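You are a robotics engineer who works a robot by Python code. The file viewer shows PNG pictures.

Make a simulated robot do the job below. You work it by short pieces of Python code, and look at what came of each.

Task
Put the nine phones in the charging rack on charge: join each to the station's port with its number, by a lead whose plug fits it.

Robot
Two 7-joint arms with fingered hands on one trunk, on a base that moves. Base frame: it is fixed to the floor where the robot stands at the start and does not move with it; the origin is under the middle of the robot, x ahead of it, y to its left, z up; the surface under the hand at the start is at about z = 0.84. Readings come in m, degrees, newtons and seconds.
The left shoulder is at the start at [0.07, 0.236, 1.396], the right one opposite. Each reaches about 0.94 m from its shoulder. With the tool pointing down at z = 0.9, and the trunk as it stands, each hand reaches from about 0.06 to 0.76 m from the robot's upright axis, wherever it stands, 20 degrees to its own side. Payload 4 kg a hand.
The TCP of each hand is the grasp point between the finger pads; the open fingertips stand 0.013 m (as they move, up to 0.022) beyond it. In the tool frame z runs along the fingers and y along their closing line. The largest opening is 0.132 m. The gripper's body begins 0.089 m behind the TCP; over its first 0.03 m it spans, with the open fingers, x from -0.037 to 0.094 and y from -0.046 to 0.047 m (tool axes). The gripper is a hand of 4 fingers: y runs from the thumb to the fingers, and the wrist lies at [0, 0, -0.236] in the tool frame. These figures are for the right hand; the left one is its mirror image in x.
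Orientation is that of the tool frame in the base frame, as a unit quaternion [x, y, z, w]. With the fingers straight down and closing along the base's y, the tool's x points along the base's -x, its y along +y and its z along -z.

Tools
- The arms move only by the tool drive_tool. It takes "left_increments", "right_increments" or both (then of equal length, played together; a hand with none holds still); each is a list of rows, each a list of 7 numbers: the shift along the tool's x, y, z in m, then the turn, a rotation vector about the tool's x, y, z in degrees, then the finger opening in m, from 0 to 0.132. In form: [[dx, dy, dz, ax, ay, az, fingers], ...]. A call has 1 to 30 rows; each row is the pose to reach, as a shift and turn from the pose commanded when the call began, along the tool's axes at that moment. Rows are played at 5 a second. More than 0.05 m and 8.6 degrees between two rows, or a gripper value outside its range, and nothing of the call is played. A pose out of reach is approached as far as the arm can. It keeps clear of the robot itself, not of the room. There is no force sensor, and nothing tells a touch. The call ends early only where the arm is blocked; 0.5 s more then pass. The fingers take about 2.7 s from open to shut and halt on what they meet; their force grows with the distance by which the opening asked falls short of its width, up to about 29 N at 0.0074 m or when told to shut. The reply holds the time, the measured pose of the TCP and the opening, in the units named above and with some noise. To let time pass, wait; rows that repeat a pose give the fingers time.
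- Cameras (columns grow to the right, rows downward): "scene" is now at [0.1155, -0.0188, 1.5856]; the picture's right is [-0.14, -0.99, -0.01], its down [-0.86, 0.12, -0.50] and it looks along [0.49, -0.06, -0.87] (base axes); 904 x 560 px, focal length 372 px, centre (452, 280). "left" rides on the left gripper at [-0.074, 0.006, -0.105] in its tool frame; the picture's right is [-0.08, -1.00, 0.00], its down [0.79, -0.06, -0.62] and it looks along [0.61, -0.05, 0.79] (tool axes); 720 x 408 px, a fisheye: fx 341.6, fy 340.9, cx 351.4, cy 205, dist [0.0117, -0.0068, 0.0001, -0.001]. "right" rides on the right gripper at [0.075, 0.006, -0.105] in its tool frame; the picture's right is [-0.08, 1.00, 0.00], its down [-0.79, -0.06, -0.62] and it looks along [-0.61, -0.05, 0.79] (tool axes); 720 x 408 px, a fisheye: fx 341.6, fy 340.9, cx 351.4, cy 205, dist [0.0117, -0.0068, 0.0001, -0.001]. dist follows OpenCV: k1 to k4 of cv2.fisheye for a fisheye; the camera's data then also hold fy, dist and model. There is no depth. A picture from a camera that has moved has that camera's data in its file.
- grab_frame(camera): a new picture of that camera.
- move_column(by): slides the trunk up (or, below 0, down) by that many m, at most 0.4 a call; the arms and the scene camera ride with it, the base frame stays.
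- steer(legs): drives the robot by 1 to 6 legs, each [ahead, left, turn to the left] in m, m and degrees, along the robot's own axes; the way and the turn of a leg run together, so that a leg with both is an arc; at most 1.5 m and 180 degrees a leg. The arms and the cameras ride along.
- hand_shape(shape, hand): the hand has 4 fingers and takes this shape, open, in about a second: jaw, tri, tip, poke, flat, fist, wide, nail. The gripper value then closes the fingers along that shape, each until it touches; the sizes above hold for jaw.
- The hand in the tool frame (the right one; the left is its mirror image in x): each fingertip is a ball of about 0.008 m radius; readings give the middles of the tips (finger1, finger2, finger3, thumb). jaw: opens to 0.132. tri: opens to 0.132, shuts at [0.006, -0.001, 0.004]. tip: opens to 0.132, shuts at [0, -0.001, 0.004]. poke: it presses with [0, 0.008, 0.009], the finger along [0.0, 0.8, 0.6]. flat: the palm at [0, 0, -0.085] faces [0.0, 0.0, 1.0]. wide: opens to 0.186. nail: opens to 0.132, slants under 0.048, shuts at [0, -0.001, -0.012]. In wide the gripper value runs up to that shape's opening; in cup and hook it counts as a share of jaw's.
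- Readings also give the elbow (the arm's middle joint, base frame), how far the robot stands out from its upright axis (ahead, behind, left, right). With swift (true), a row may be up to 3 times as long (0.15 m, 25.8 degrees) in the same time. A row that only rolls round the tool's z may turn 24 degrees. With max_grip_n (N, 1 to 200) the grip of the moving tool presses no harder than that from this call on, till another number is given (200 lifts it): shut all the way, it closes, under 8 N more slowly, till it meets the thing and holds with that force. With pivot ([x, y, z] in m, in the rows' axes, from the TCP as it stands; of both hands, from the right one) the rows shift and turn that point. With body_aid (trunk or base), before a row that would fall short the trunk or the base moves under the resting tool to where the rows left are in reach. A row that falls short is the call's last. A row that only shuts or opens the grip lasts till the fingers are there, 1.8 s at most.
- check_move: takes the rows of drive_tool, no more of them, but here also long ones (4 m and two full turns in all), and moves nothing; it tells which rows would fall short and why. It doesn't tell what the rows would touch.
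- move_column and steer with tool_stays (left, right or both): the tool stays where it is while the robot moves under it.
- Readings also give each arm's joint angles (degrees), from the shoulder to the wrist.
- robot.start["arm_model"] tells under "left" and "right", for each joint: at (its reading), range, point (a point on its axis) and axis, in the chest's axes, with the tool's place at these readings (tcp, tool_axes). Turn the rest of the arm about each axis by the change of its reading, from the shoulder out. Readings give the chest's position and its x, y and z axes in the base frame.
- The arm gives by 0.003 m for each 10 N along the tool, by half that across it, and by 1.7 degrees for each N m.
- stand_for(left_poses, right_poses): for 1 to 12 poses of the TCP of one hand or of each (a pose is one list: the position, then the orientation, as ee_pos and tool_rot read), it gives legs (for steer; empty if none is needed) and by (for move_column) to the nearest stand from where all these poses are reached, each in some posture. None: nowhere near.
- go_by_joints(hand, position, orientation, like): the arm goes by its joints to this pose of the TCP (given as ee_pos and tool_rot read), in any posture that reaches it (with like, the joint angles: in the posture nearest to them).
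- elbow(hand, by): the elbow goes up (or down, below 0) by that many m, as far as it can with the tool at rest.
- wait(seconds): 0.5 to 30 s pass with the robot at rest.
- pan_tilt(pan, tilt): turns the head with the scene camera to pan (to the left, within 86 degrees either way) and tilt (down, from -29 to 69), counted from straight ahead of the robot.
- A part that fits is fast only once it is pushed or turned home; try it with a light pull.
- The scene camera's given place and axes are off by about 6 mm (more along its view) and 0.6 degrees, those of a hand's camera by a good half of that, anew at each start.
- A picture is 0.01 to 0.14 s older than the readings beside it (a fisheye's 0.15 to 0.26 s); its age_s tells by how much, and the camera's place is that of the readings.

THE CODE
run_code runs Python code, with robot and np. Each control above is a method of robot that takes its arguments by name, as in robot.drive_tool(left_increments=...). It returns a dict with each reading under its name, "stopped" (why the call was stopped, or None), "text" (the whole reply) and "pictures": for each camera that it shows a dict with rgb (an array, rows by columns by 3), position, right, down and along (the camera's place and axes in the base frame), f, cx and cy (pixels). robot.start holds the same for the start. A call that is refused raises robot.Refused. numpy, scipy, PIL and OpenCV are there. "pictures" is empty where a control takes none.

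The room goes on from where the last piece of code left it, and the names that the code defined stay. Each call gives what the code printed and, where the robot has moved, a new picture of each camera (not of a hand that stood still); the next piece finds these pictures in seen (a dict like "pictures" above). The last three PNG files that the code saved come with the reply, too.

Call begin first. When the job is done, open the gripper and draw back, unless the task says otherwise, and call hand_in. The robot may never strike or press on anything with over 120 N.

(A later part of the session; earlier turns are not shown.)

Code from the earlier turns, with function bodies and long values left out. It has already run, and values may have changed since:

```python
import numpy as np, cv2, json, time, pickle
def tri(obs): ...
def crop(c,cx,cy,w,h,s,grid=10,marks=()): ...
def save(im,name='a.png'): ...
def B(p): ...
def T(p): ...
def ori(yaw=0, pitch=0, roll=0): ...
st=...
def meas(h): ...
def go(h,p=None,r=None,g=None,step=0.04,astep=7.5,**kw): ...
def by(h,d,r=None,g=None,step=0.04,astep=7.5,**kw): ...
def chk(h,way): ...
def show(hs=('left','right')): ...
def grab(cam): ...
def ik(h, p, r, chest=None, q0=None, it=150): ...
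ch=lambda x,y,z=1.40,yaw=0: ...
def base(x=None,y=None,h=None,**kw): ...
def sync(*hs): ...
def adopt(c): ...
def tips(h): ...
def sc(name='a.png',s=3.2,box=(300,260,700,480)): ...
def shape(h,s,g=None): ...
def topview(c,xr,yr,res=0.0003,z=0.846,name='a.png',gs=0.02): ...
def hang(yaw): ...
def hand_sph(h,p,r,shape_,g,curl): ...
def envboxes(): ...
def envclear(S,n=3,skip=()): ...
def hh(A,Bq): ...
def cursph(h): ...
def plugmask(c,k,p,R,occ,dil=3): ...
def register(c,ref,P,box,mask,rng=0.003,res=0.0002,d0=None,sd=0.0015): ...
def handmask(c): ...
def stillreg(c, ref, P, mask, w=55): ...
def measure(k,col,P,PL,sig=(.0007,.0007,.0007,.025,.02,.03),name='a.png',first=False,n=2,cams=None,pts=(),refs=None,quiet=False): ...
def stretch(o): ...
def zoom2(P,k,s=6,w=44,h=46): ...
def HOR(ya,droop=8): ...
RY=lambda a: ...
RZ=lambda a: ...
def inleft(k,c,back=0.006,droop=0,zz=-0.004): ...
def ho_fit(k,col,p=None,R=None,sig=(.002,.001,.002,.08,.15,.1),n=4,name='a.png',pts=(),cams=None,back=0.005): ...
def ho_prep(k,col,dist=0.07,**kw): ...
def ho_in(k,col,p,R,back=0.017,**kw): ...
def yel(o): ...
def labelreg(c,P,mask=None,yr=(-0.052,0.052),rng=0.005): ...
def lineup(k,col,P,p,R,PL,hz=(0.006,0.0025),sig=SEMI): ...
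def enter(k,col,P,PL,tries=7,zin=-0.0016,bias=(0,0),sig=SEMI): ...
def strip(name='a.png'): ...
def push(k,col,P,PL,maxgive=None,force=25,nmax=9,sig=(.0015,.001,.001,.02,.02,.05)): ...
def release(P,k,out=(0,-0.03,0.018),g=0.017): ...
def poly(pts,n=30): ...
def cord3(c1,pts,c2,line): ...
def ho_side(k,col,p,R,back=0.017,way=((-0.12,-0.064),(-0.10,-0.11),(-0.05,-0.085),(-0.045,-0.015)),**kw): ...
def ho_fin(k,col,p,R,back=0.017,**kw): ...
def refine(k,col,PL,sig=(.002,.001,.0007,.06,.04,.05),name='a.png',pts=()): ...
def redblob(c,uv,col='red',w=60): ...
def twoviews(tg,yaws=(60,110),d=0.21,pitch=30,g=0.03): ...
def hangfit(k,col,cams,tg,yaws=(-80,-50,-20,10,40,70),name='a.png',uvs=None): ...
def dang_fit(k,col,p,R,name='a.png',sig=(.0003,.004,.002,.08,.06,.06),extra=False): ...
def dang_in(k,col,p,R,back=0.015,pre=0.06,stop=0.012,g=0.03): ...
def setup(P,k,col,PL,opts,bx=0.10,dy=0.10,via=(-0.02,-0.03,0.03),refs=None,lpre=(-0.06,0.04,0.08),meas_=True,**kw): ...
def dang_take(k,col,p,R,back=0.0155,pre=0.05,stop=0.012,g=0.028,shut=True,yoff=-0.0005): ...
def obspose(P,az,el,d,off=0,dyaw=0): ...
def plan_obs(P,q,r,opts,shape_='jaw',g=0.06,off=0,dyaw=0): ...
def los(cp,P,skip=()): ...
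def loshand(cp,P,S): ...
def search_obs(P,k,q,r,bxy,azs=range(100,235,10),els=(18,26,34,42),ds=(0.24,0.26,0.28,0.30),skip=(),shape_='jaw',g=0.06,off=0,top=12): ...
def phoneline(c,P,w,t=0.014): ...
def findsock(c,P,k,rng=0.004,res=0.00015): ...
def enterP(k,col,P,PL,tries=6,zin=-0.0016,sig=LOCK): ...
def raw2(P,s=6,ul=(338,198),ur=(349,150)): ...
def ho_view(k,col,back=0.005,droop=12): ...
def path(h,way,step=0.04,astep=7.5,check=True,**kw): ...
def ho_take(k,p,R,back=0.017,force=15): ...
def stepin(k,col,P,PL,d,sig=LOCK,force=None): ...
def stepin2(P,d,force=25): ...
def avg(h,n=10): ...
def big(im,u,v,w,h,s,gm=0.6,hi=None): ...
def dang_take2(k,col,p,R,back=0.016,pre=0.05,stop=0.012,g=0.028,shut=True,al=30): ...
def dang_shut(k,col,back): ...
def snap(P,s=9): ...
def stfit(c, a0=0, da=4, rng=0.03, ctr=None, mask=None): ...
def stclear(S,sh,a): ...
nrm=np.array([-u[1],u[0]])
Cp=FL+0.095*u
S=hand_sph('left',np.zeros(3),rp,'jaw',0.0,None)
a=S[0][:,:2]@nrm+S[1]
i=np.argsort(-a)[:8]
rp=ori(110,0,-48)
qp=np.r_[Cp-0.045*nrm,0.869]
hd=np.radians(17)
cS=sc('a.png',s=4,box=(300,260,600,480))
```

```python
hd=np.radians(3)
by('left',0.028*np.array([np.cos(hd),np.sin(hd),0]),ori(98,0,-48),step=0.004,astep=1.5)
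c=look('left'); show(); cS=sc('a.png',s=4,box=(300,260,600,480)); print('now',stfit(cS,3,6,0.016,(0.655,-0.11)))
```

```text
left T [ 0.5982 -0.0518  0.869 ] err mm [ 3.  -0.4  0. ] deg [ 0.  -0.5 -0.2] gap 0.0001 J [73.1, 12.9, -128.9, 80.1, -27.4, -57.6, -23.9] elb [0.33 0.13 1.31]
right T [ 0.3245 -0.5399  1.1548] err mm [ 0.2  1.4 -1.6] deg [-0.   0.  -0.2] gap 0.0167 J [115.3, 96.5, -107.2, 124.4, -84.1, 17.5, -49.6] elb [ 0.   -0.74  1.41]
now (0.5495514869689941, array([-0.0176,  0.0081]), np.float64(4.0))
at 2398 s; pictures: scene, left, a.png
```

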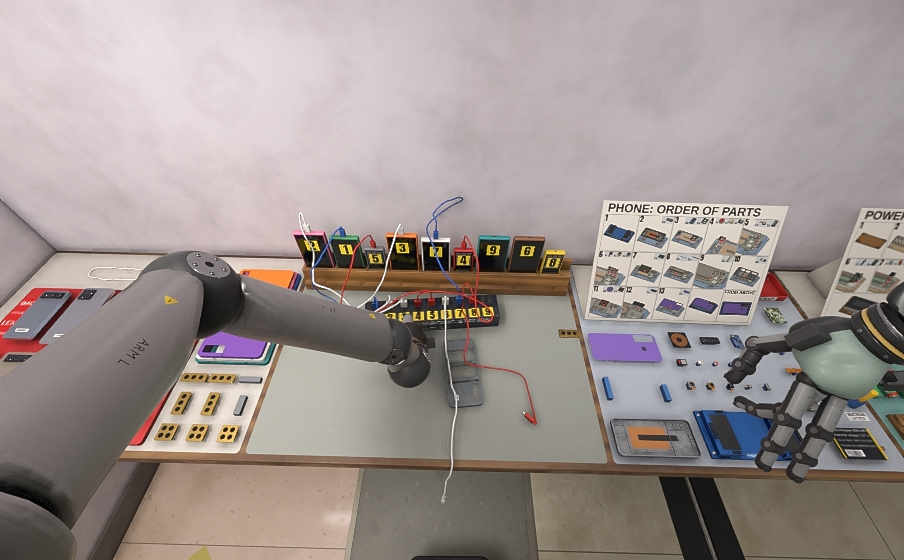

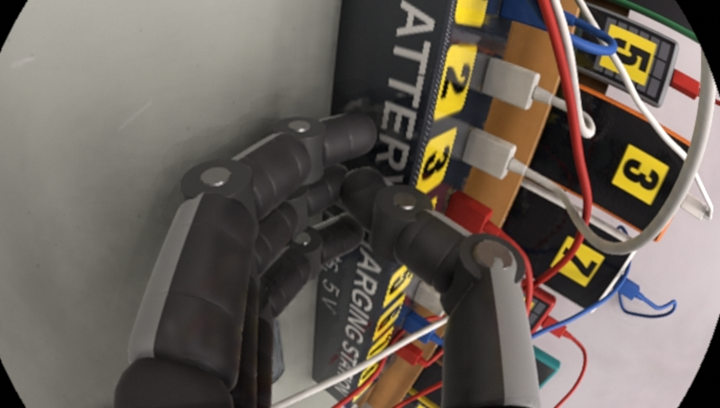

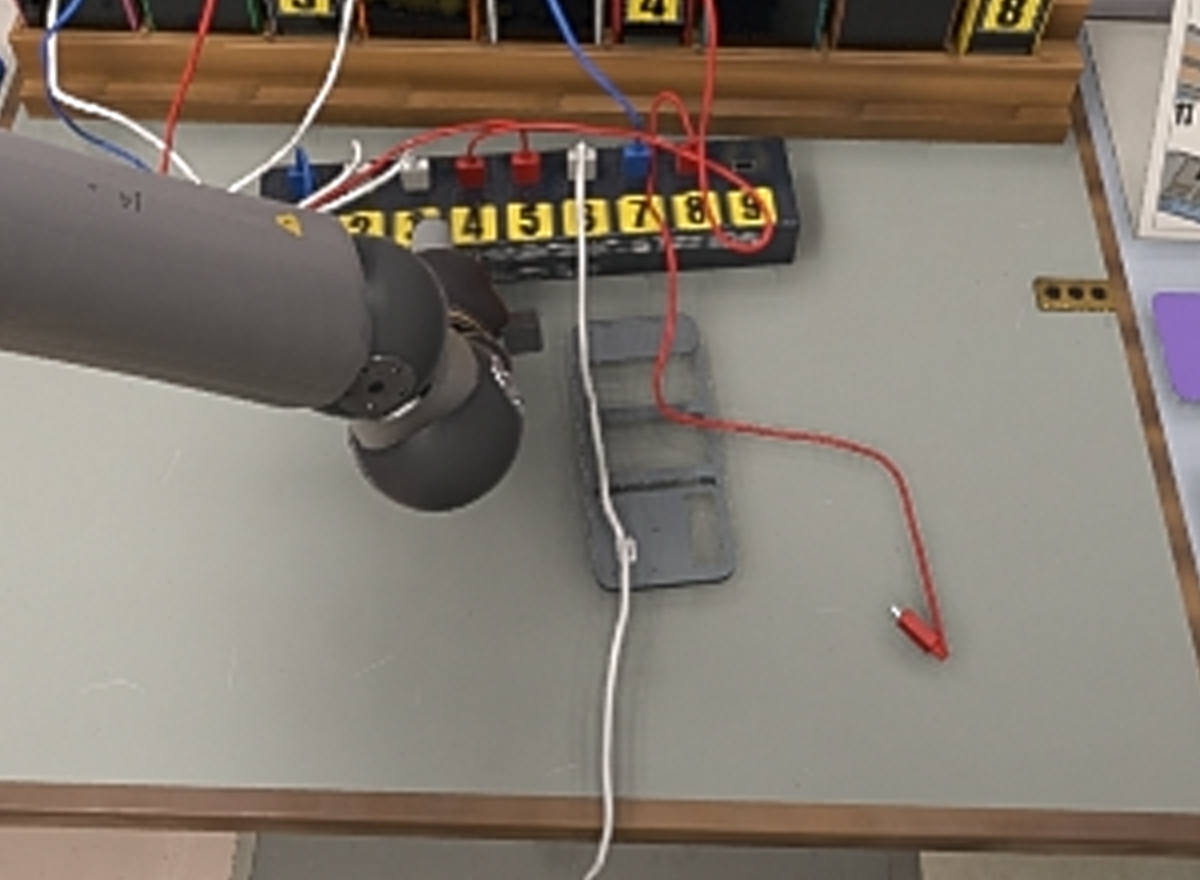

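```python
by('left',[0.014,-0.003,0],ori(94,0,-48),step=0.003,astep=1.5)
by('left',[-0.025,0,0],step=0.008); by('left',[-0.05,0.02,0.04],step=0.015); go('left',[0.48,0.10,1.02],ori(110,0,-20),step=0.03)
cS=sc('a.png',s=4,box=(300,260,600,480)); print('now',stfit(cS,1,4,0.016,(0.66,-0.11))); c=look('left')
topview(cS,(0.38,0.76),(-0.36,0.12),res=0.0005,z=0.848,name='b.png')
```

```text
now (0.6206671595573425, array([-0.0113,  0.007 ]), np.float64(2.5))
at 2408 s; pictures: scene, left, a.png, b.png
```

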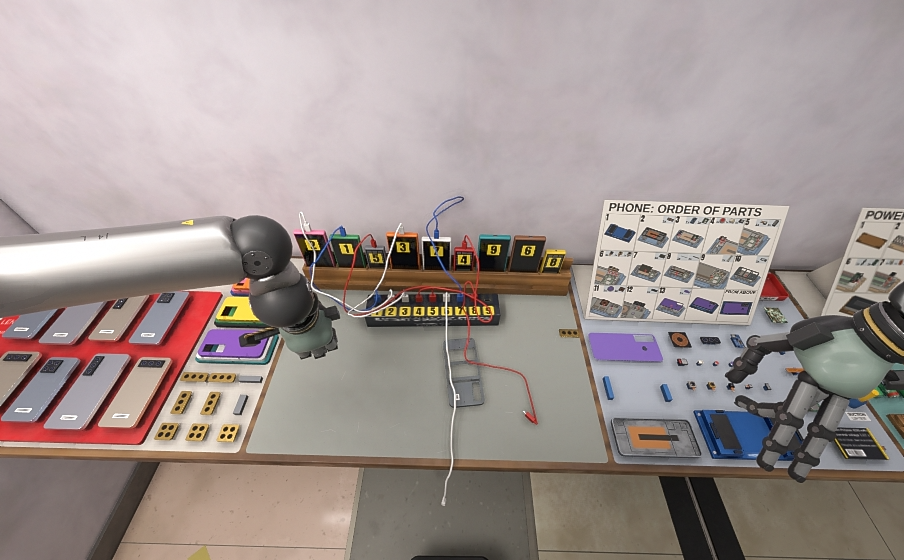

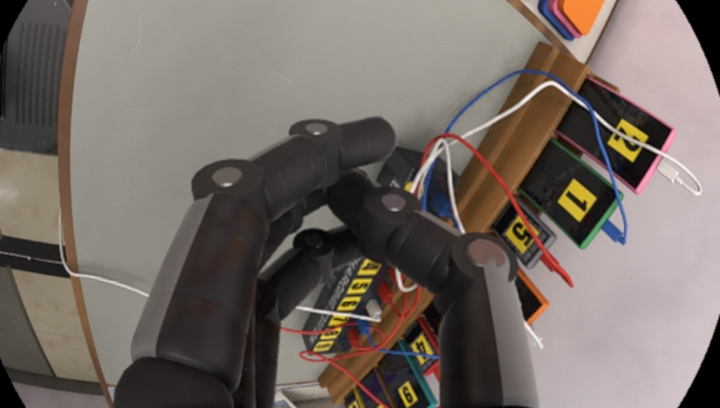

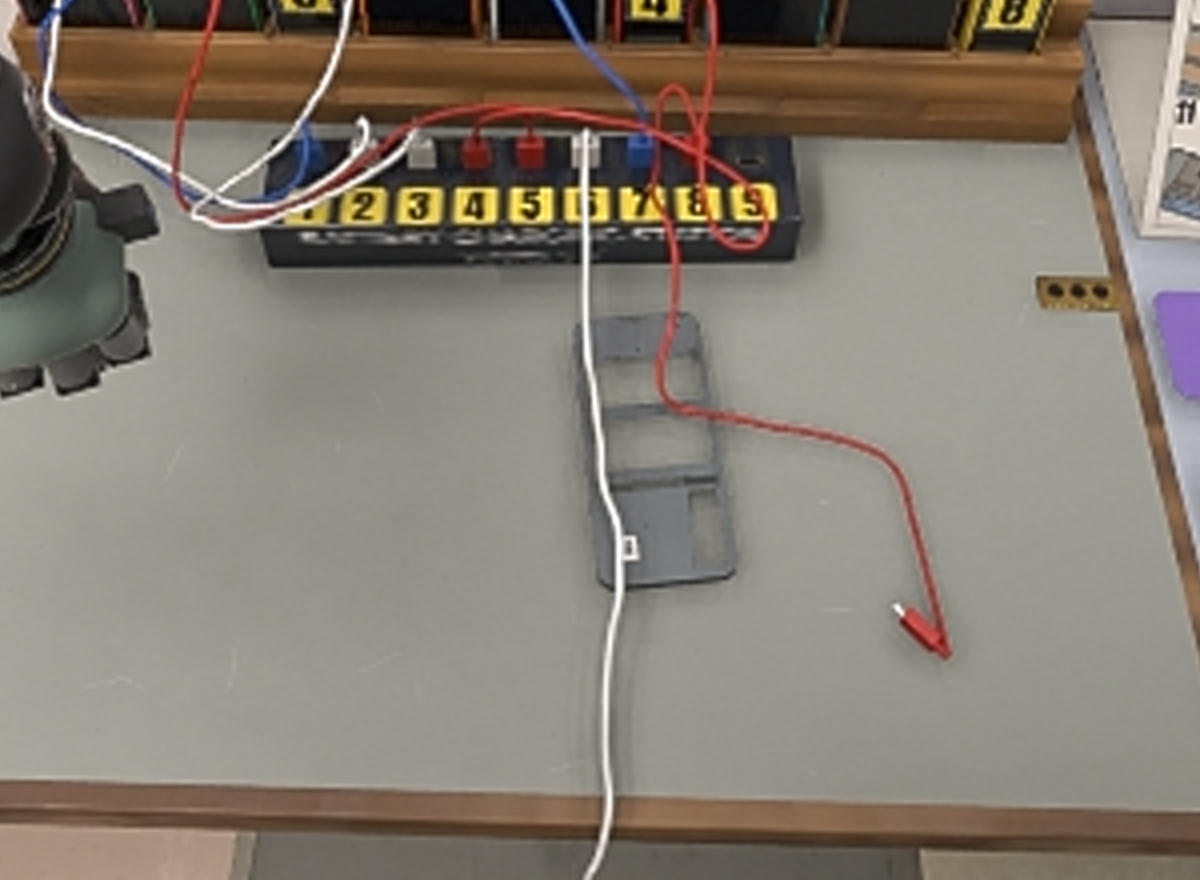

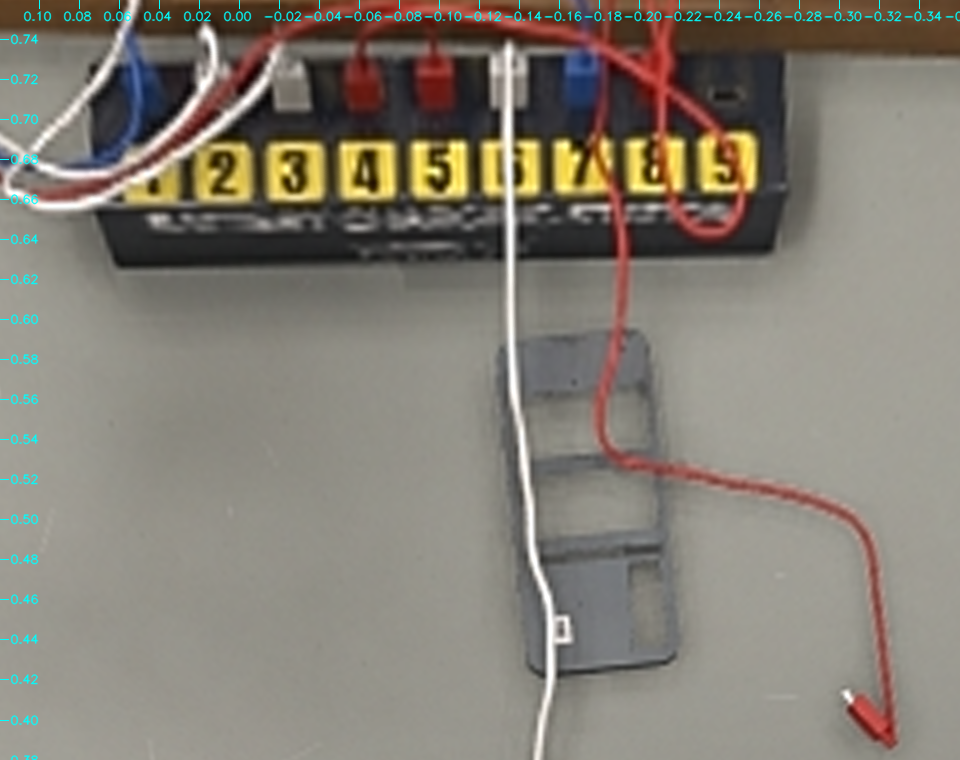

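```python
c0=dict(robot.start['pictures']['scene'])
for kk in ('position','right','down','along'): c0[kk]=T(np.asarray(c0[kk],float))
c0['name']='scene'
print('start',stfit(c0,0,3,0.016))
a=topview(c0,(0.38,0.76),(-0.48,0.12),res=0.0008,z=0.848,name=None); b_=topview(cS,(0.38,0.76),(-0.48,0.12),res=0.0008,z=0.848,name=None)
save(np.vstack([a,b_]),'a.png')
```

```text
start (0.7135881781578064, array([0.0075, 0.0005]), np.float64(0.0))
at 2408 s; pictures: a.png
```

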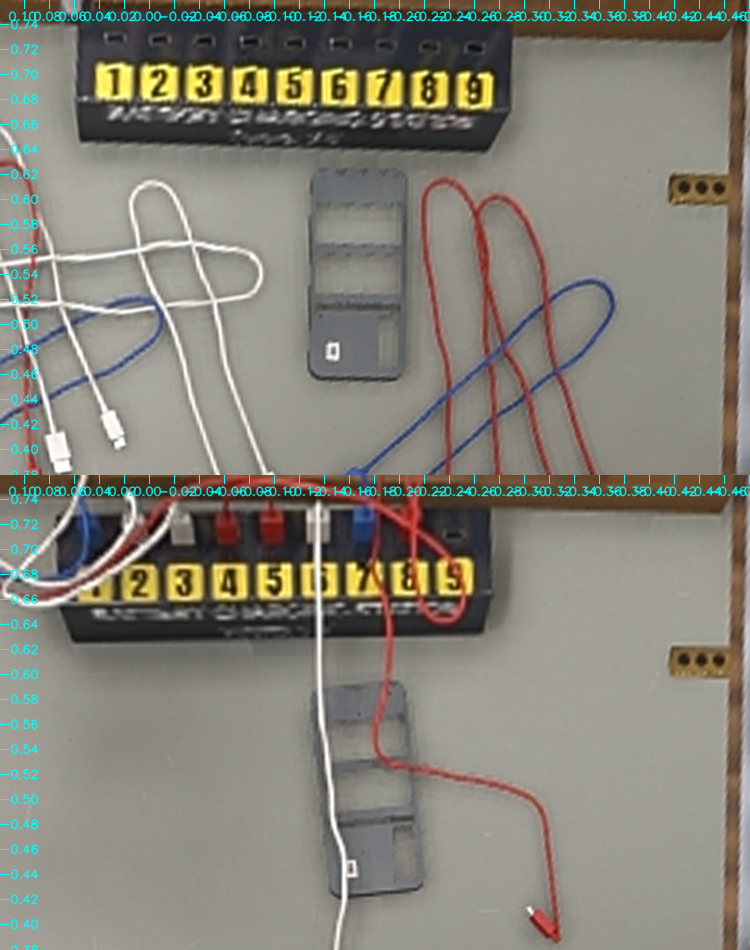

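```python
rp=ori(93,0,-48); sync('left')
path('left',[([0.54,-0.02,0.94],rp,None),([0.585,-0.062,0.872],rp,None)],step=0.025); adopt(look('left'))
go('left',[0.605,-0.062,0.869],rp,step=0.006); go('left',[0.626,-0.066,0.869],ori(90,0,-48),step=0.003); show()
by('left',[-0.025,0,0],step=0.008); by('left',[-0.05,0.02,0.04],step=0.015); go('left',[0.48,0.14,1.05],ori(110,0,-15),step=0.03)
cS=grab('scene'); print('now',stfit(cS,1,4,0.016,(0.66,-0.11)))
a=topview(c0,(0.56,0.76),(-0.48,0.12),res=0.0006,z=0.848,name=None); b_=topview(cS,(0.56,0.76),(-0.48,0.12),res=0.0006,z=0.848,name=None)
save(np.vstack([a,b_]),'a.png')
```

```text
left T [ 0.6241 -0.0672  0.8696] err mm [-1.9 -1.2  0.6] deg [ 0.3  0.2 -0.3] gap 0.0001 J [71.3, 15.9, -125.8, 77.1, -14.9, -50.9, -44.5] elb [0.32 0.15 1.3 ]
right T [ 0.3243 -0.5399  1.1549] err mm [-0.   1.5 -1.5] deg [-0.   0.  -0.2] gap 0.0167 J [115.3, 96.5, -107.2, 124.3, -84.1, 17.6, -49.7] elb [ 0.   -0.74  1.41]
now (0.6429353356361389, array([0.0023, 0.0056]), np.float64(1.75))
at 2424 s; pictures: scene, left, a.png
```

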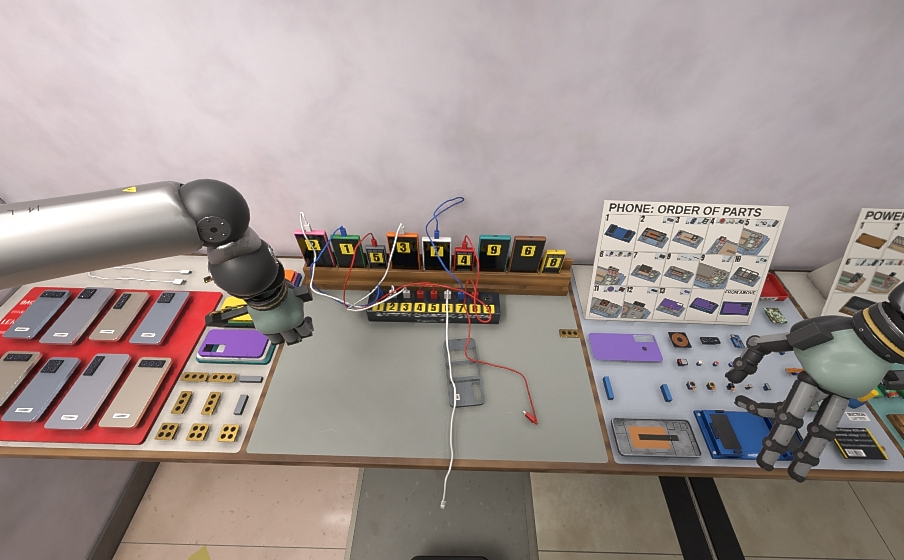

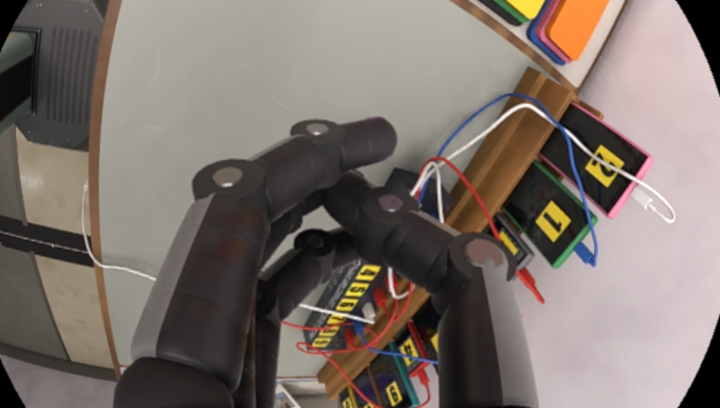

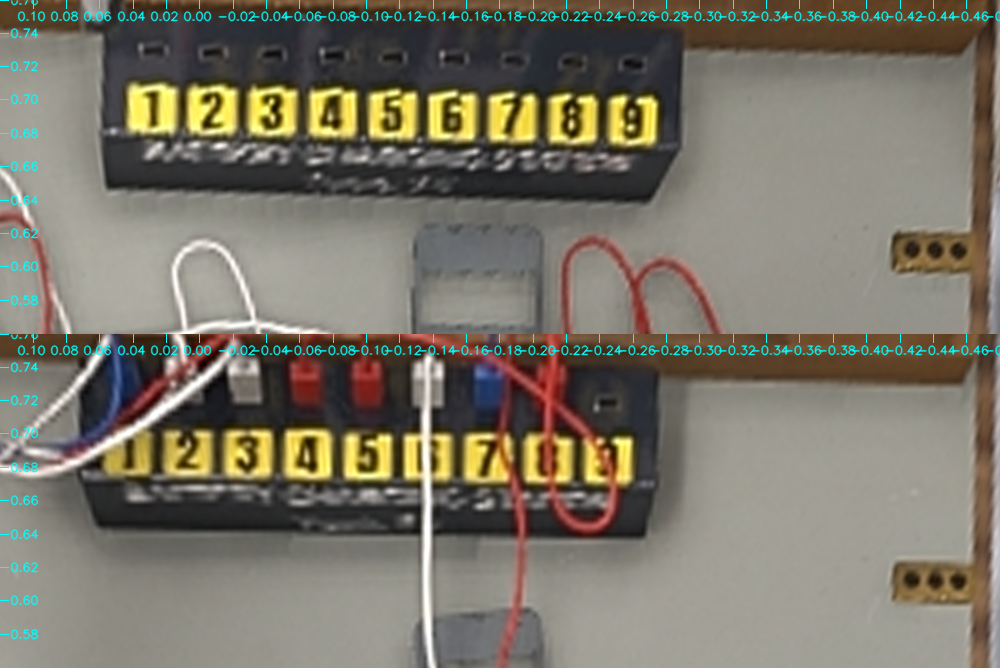

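```python
sync()
go('right',[0.36,-0.42,1.20],ori(80,10),step=0.03)
go('left',[0.42,0.12,1.20],ori(150,-10),step=0.03); shape('left','nail',0.03)
print(base(0.0,0.33,0)); sync(); show()
cS=grab('scene'); topview(cS,(0.60,0.92),(0.38,1.04),res=0.0006,z=0.846,name='a.png')
```

```text
[-0.0002  0.329   0.2   ]
left T [0.4765 0.6112 1.2027] err mm [0. 0. 0.] deg [0. 0. 0.] gap 0.0304 J [126.2, 58.0, -118.6, 122.4, -74.2, 12.0, 33.3] elb [0.25 0.85 1.54]
right T [0.4231 0.0632 1.199 ] err mm [0. 0. 0.] deg [0. 0. 0.] gap 0.0167 J [126.4, 64.6, -117.7, 127.1, -75.7, 18.6, -18.1] elb [ 0.22 -0.21  1.52]
at 2438 s; pictures: scene, right, left, a.png
```

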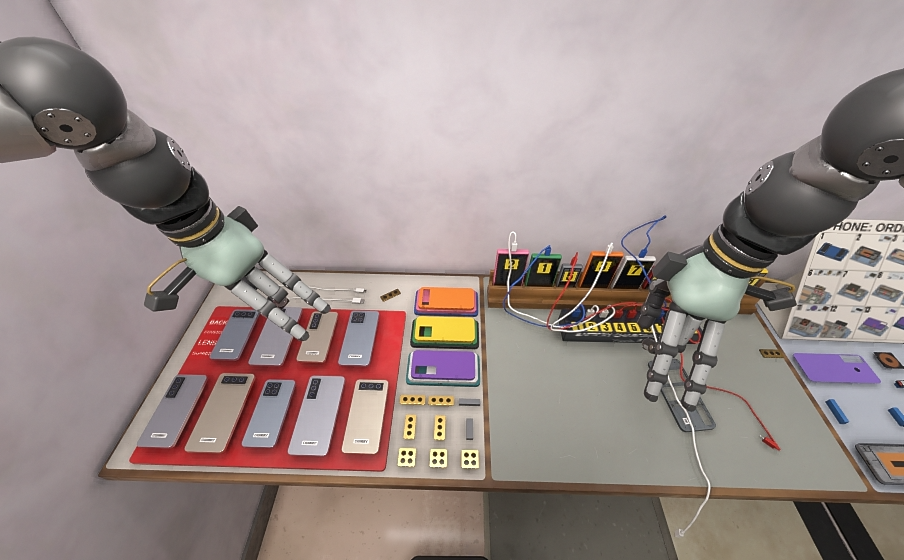

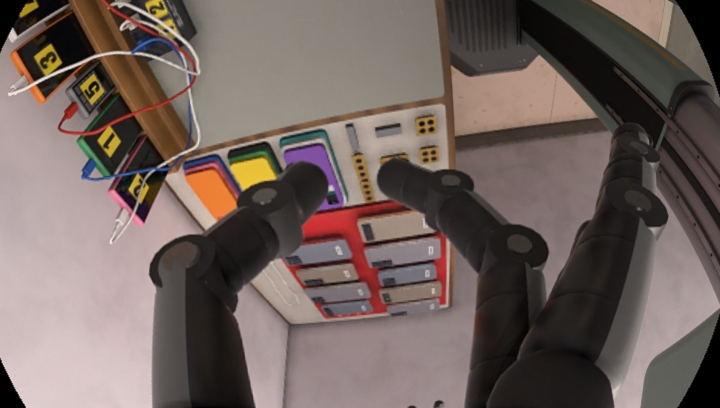

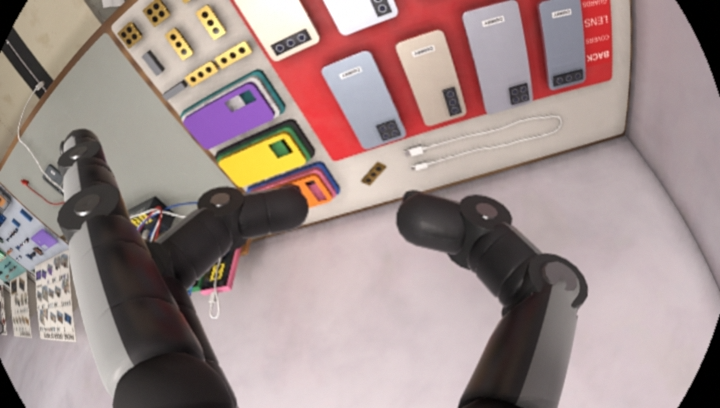

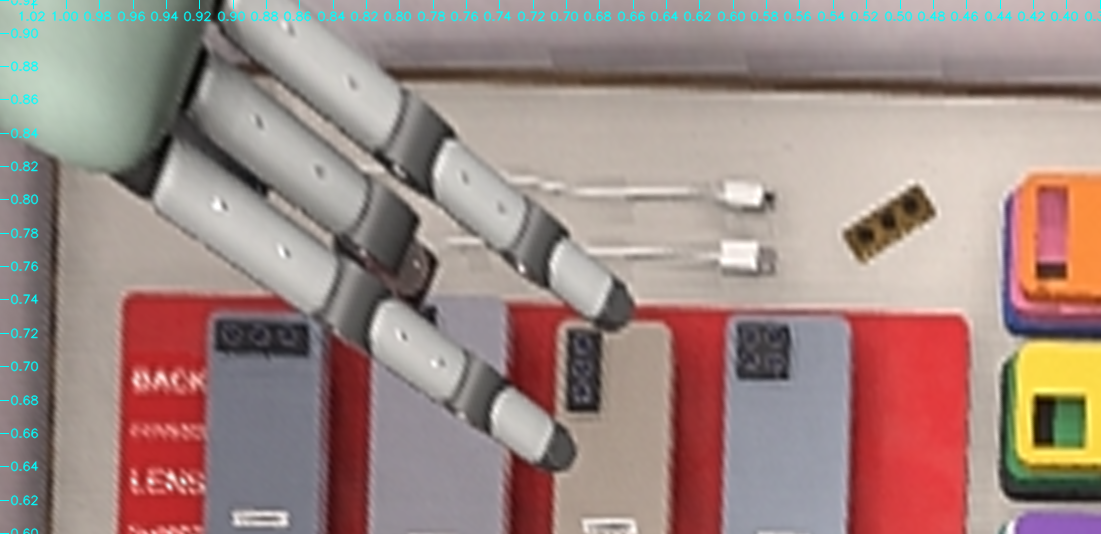

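```python
print(base(0.10,0.36,0)); sync()
go('left',[0.70,0.70,1.02],ori(180,0),step=0.03); c=look('left'); show()
topview(c,(0.66,0.90),(0.44,1.02),res=0.0005,z=0.844,name='a.png')
```

```text
[ 0.0962  0.3607 -0.2   ]
left T [0.6995 0.7007 1.0211] err mm [-0.5  0.7  1.1] deg [-0.  -0.  -0.1] gap 0.0304 J [99.3, 38.3, -124.5, 77.3, -63.6, 12.7, 39.7] elb [0.45 0.79 1.45]
right T [0.5202 0.0931 1.1987] err mm [-2.6 -0.4 -0.7] deg [ 0.1 -0.1 -0. ] gap 0.0167 J [126.9, 66.2, -117.8, 127.6, -76.2, 18.7, -19.1] elb [ 0.31 -0.18  1.51]
at 2443 s; pictures: scene, right, left, a.png
```

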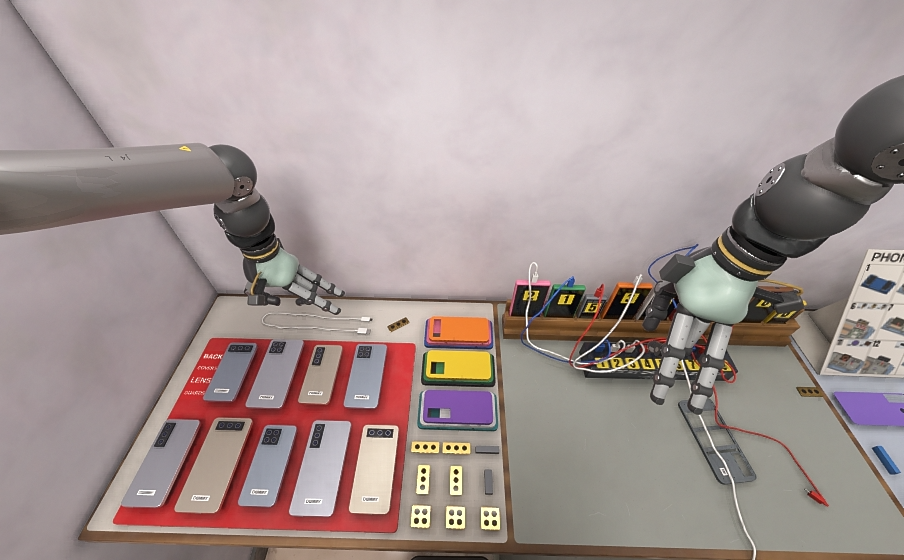

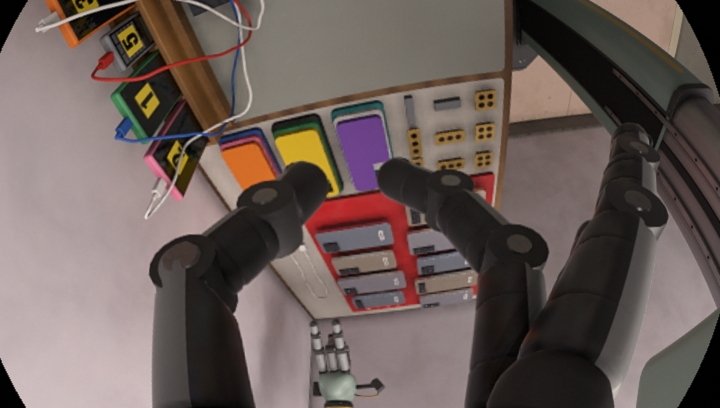

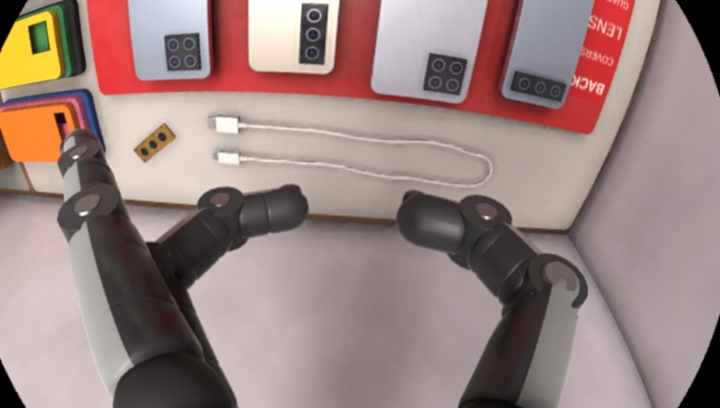

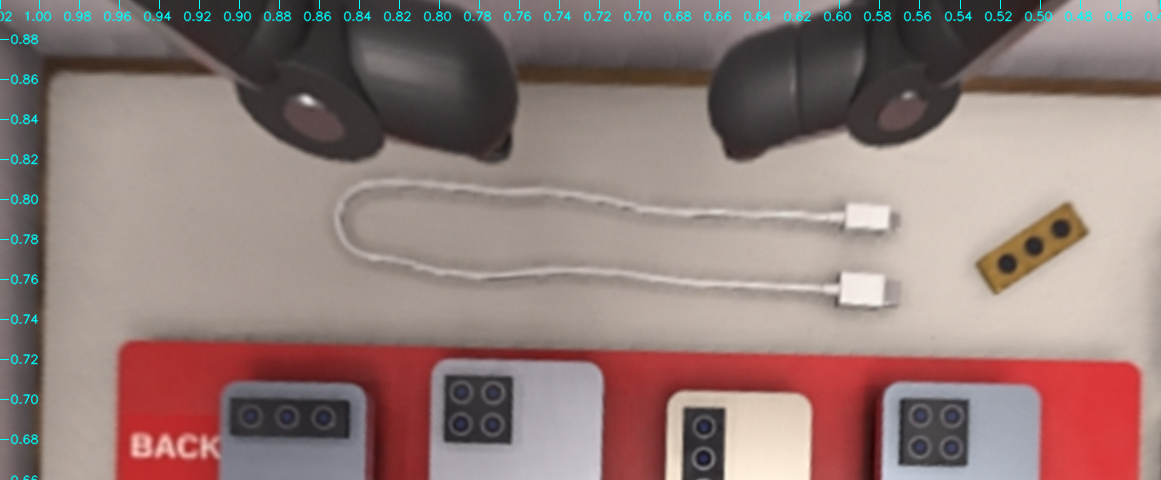

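```python
cA=c
Gp=np.array([0.788,0.848,0.0]); rg=ori(180,-4,3)
print(ik('left',Gp+[0,0,0.84],rg,it=60)[1:]); print(chk('left',[(Gp+[0,0,0.93],rg),(Gp+[0,0,0.84],rg)])[:400])
print({k_:v for k_,v in st.r.items() if 'stands' in k_ or 'out' in k_ or 'chest' in k_})
```

```text
(0.1314, 0)
left hand would fall short: row 1, 2 (row 1: joint 3 at its end (1 is at the shoulder); short by 0.019 m and 0.0 degrees; the last pose is in reach with the trunk moved by -0.1 m; with body_aid the robot looks for a place from which the rows are in reach)
left fingertips at the last pose, as now bent (base frame): [[0.948, 0.493, 0.857], [0.994, 0.562, 0.852], [0.993, 0.481, 0.858], [1.007, 0.608,
{'stands out': [0.658, 0.288, 0.528, 0.604], 'chest position': [0.207, 0.3273, 1.4267], 'chest axes': [[0.9561, -0.2929, -0.0036], [0.2929, 0.9561, -0.0099], [0.0064, 0.0084, 0.9999]]}
at 2443 s; pictures: scene
```

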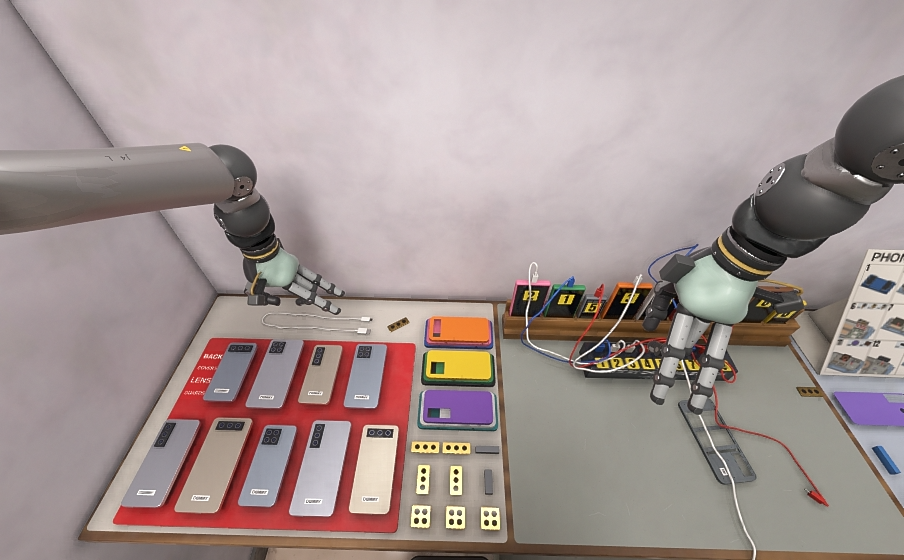

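```python
for bx,by_ in ((0.16,0.44),(0.19,0.44),(0.19,0.50)):
    for z in (1.40,1.33):
        o=ik('left',Gp+[0,0,0.84],rg,ch(bx,by_,z),it=80); print(bx,by_,z,o[1:],np.round(o[0],0))
print(robot.stand_for(left_poses=[list(B(Gp+[0,0,0.84]))+list(rg.as_quat())])['text'])
```

```text
0.16 0.44 1.4 (0.0, 33) [  73.   34. -114.   45.  -51.   13.   18.]
0.16 0.44 1.33 (0.0, 27) [  83.   41. -115.   58.  -57.   11.   22.]
0.19 0.44 1.4 (0.0, 33) [  74.   41. -112.   57.  -51.    7.   21.]
0.19 0.44 1.33 (0.0, 27) [  83.   47. -114.   68.  -57.    7.   25.]
0.19 0.5 1.4 (0.0, 32) [  74.   38. -112.   63.  -52.    3.   28.]
0.19 0.5 1.33 (0.0, 27) [  84.   43. -114.   73.  -57.    4.   33.]
legs: [[0.15, 0.075, 0.0]]
by: -0.1
at 2443 s; pictures: scene
```

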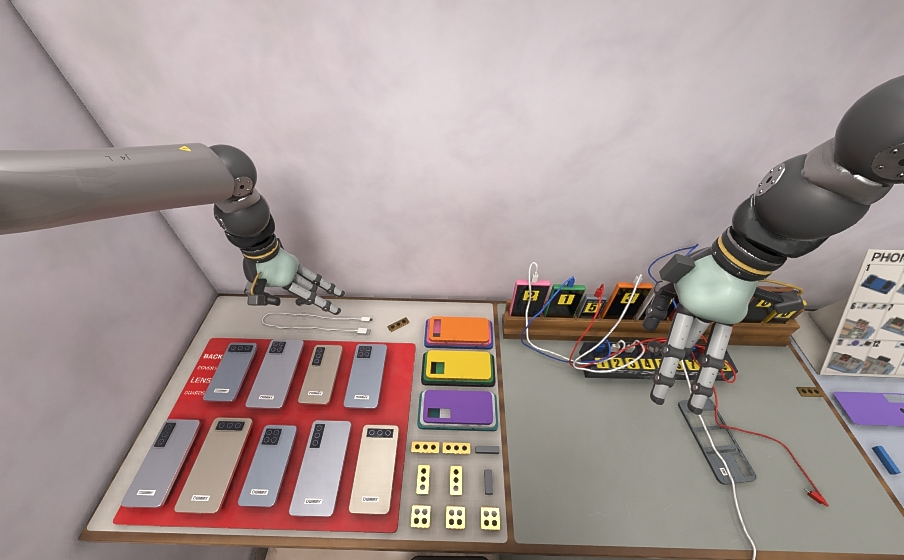

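```python
sync(); go('right',[0.47,0.07,1.22],ori(80,10),step=0.03)
print(base(0.175,0.40,0,tool_stays='left')); sync(); print(st.r['stands out'])
go('left',[0.76,0.79,0.97],rg,step=0.02); print(st.r['stands out']); show()
print(chk('left',[(Gp+[0,0,0.89],rg),(Gp+[0,0,0.84],rg)])[:400])
```

```text
[ 0.1799  0.4017 -0.2   ]
[0.579, 0.288, 0.551, 0.634]
[0.624, 0.288, 0.561, 0.633]
left T [0.7617 0.7912 0.9697] err mm [ 1.7  1.2 -0.3] deg [ 0.1 -0.1 -0. ] gap 0.0304 J [93.7, 49.1, -124.3, 79.0, -54.1, 8.2, 32.4] elb [0.5  0.88 1.42]
right T [0.55   0.1066 1.2209] err mm [-0.5  0.   0.2] deg [ 0.  -0.2 -0. ] gap 0.0167 J [135.7, 73.0, -118.1, 136.4, -82.1, 23.0, -16.2] elb [ 0.35 -0.16  1.51]
every row is in reach
left fingertips at the last pose, as now bent (base frame): [[0.95, 0.492, 0.857], [0.995, 0.561, 0.853], [0.994, 0.48, 0.858], [1.009, 0.607, 0.852]]
at 2450 s; pictures: scene, right, left
```

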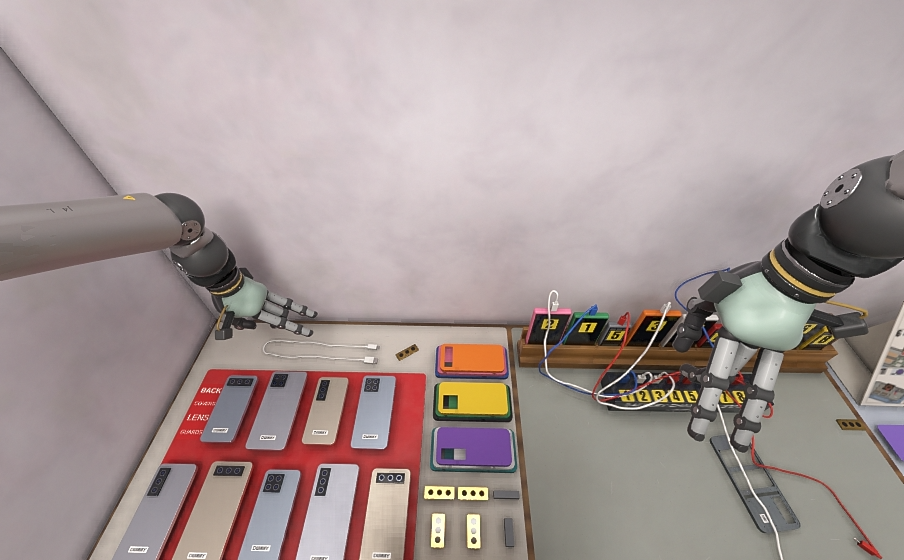

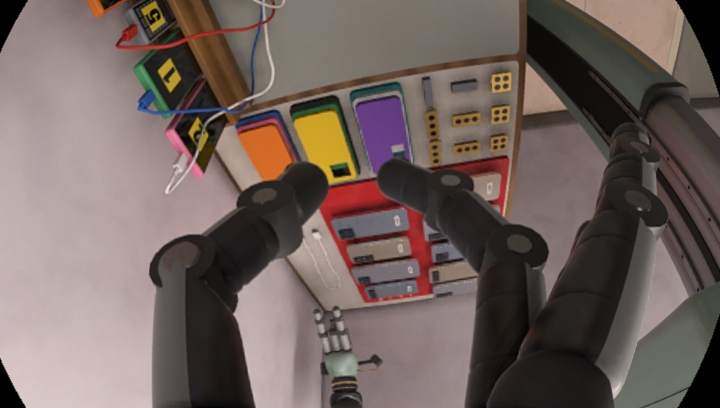

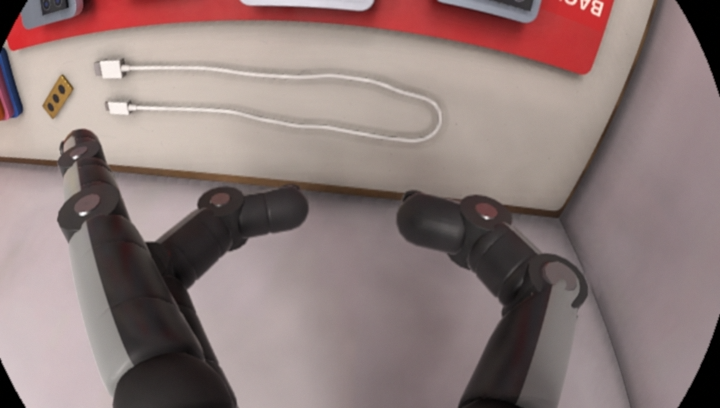

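```python
cB=look('left')
X,e=tri([(cA,(491,167)),(cB,(440,117))]); print('loop tip',X,e)
go('left',[0.775,0.81,0.885],rg,step=0.015); print(st.r['stands out'][2]+0.4017)
if st.r['stands out'][2]+0.4017<0.965:
    sync('left'); go('left',[0.786,0.846,0.875],rg,0.018,step=0.012); print(st.r['stands out'][2]+0.4017)
c=look('left'); show(); topview(c,(0.74,0.87),(0.74,0.92),res=0.0002,z=0.8435,name='a.png',gs=0.01)
```

```text
loop tip [0.7929 0.8585 0.8293] [[-0.2, 0.5], [0.3, -0.7]]
0.9327000000000001
0.9267000000000001
left T [0.788  0.848  0.8749] err mm [ 2.   2.  -0.1] deg [ 0.1  0.1 -0. ] gap 0.0172 J [78.8, 40.0, -125.5, 51.4, -44.4, 18.7, 22.7] elb [0.52 0.84 1.35]
right T [0.5504 0.1064 1.2196] err mm [-0.2 -0.2 -1.1] deg [ 0.  -0.2 -0. ] gap 0.0167 J [135.8, 73.0, -118.1, 136.5, -82.1, 23.0, -16.2] elb [ 0.35 -0.16  1.51]
at 2454 s; pictures: scene, left, a.png
```

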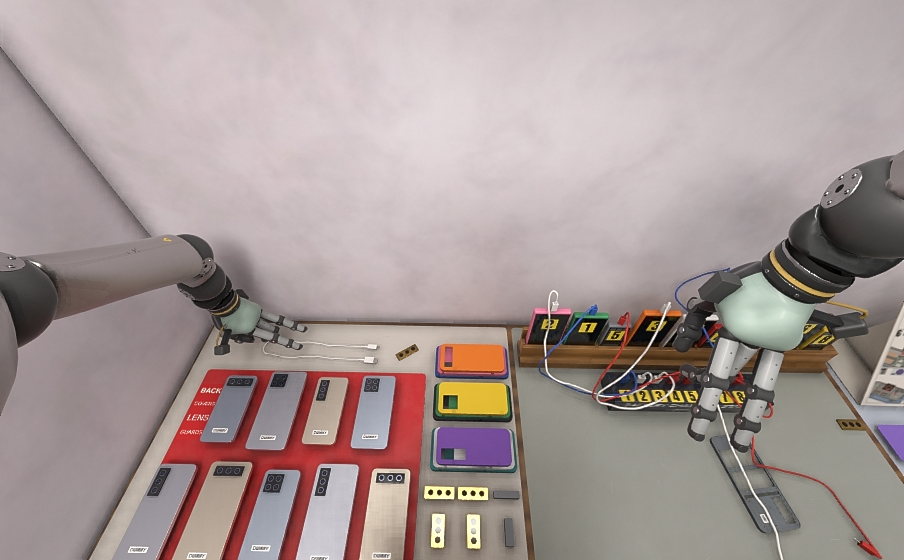

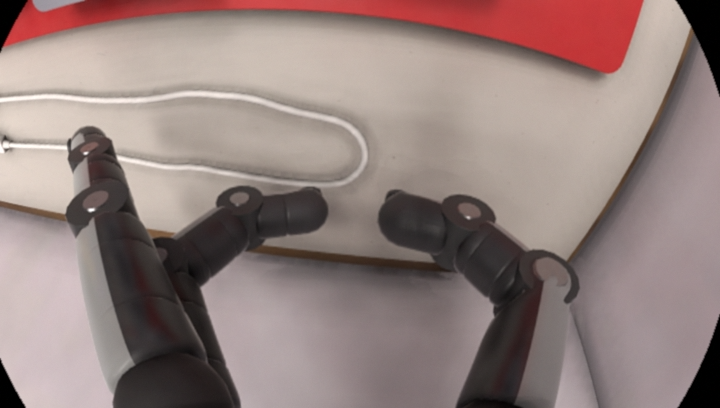

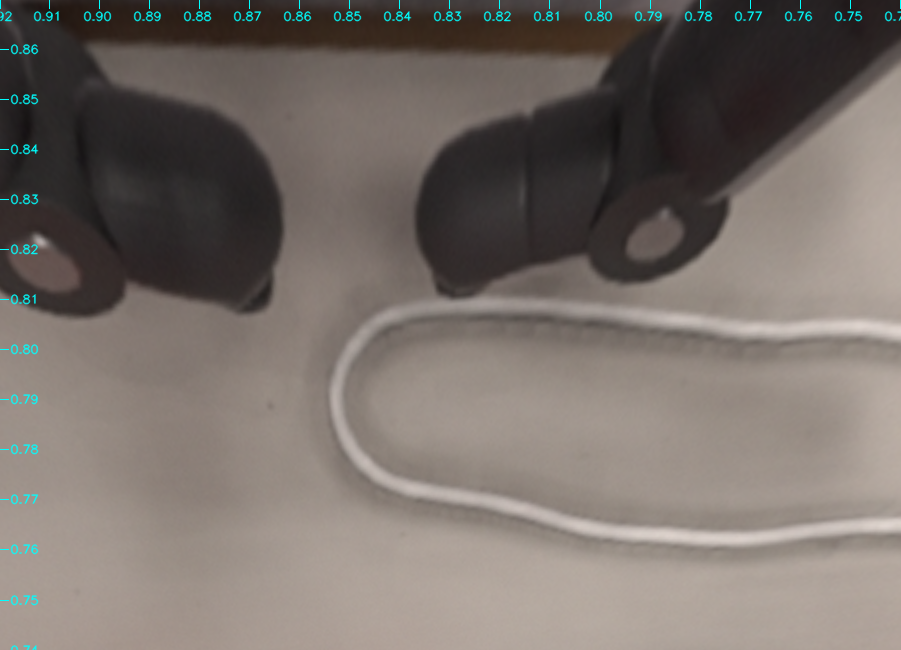

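```python
adopt(c); G2=np.array([0.7895,0.8515,0])
go('left',G2+[0,0,0.850],rg,step=0.008); c=look('left'); adopt(c); ims=[crop(c,355,190,200,110,3,0)]
go('left',G2+[0,0,0.8385],rg,step=0.004); c=look('left'); print('down',np.round(T(meas('left')[0]-st.cmd['left'][0])*1000,1),T(meas('left')[0]),tips('left')); ims.append(crop(c,355,190,200,110,3,0))
go('left',g=0.0,max_grip_n=5); c=look('left'); print(tips('left')); ims.append(crop(c,355,190,200,110,3,0))
by('left',[0,0,0.025],step=0.008); c=look('left'); print(tips('left')); ims.append(crop(c,355,190,200,110,3,0))
save(np.vstack([np.hstack(ims[:2]),np.hstack(ims[2:])]),'a.png')
```

```text
down [ 0.4  0.4 -0.3] [0.7899 0.8519 0.8382] (0.0178, [[-23, 102, -11], [0, 17, -11], [23, 103, -12], [0, -18, -13]])
(0.0001, [[-23, 96, -7], [-1, 4, -9], [23, 95, -5], [0, -9, -11]])
(0.0001, [[-23, 92, -3], [-1, 4, -9], [23, 82, 2], [0, -9, -11]])
at 2461 s; pictures: scene, left, a.png
```

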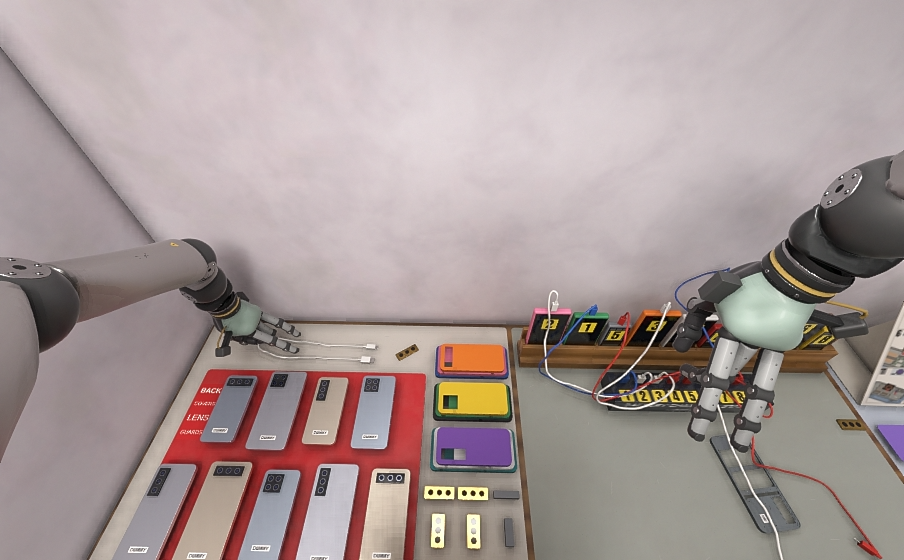

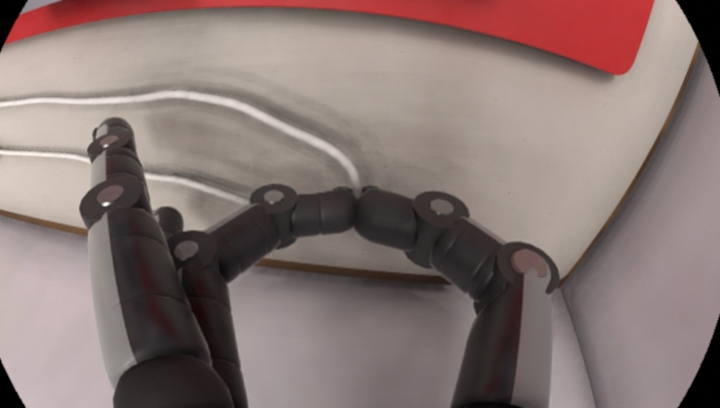

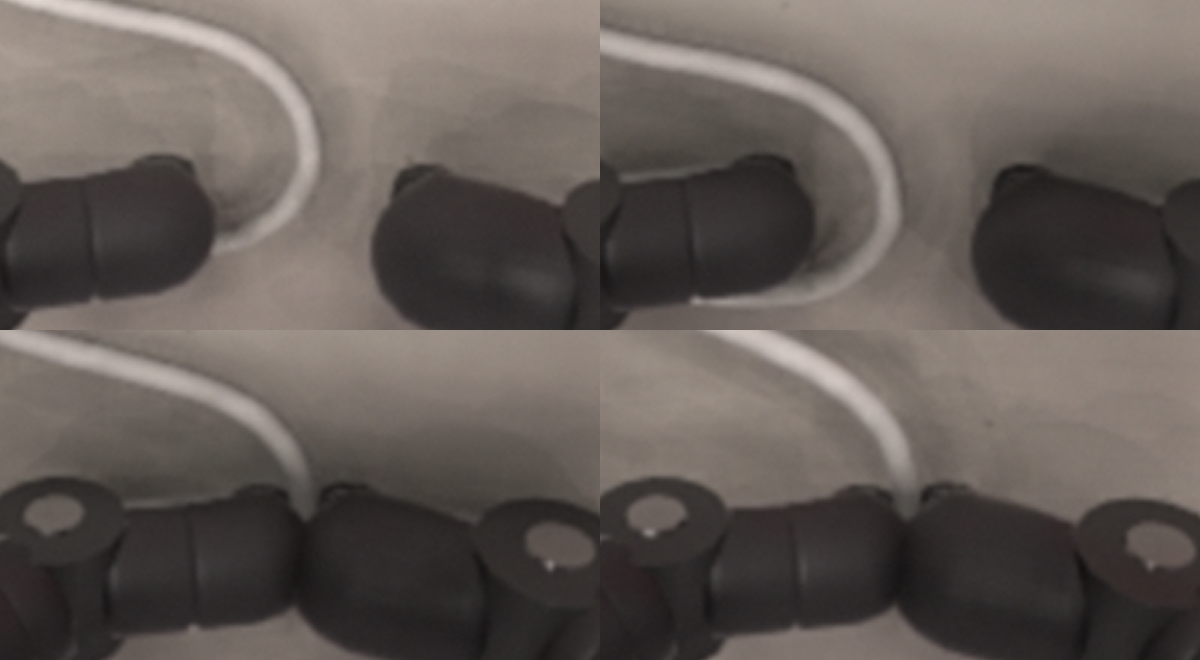

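```python
go('left',[0.785,0.835,0.93],rg,step=0.012); print(st.r['stands out'][2]+0.4017)
print(base(0.175,0.355,0,tool_stays='left')); sync()
for w in ([0.78,0.79,1.02],[0.775,0.72,1.10],[0.77,0.66,1.15]):
    go('left',w,rg,step=0.012); print(st.r['stands out'][2]+0.355)
c=look('left'); show(); sc('a.png',s=3,box=(150,170,500,420))
```

```text
0.9437
[0.1767 0.3518 0.    ]
0.9319999999999999
0.9249999999999999
0.907
left T [0.7692 0.6564 1.1484] err mm [-0.8 -3.6 -1.6] deg [-0.   0.2 -0. ] gap 0.0001 J [110.4, 43.7, -115.5, 89.5, -74.4, 13.6, 45.4] elb [0.5  0.81 1.51]
right T [0.5463 0.0614 1.2201] err mm [ 0.3  1.3 -0.3] deg [0. 0. 0.] gap 0.0167 J [135.7, 75.1, -118.8, 135.8, -83.0, 22.4, -18.9] elb [ 0.33 -0.21  1.5 ]
at 2473 s; pictures: scene, right, left, a.png
```

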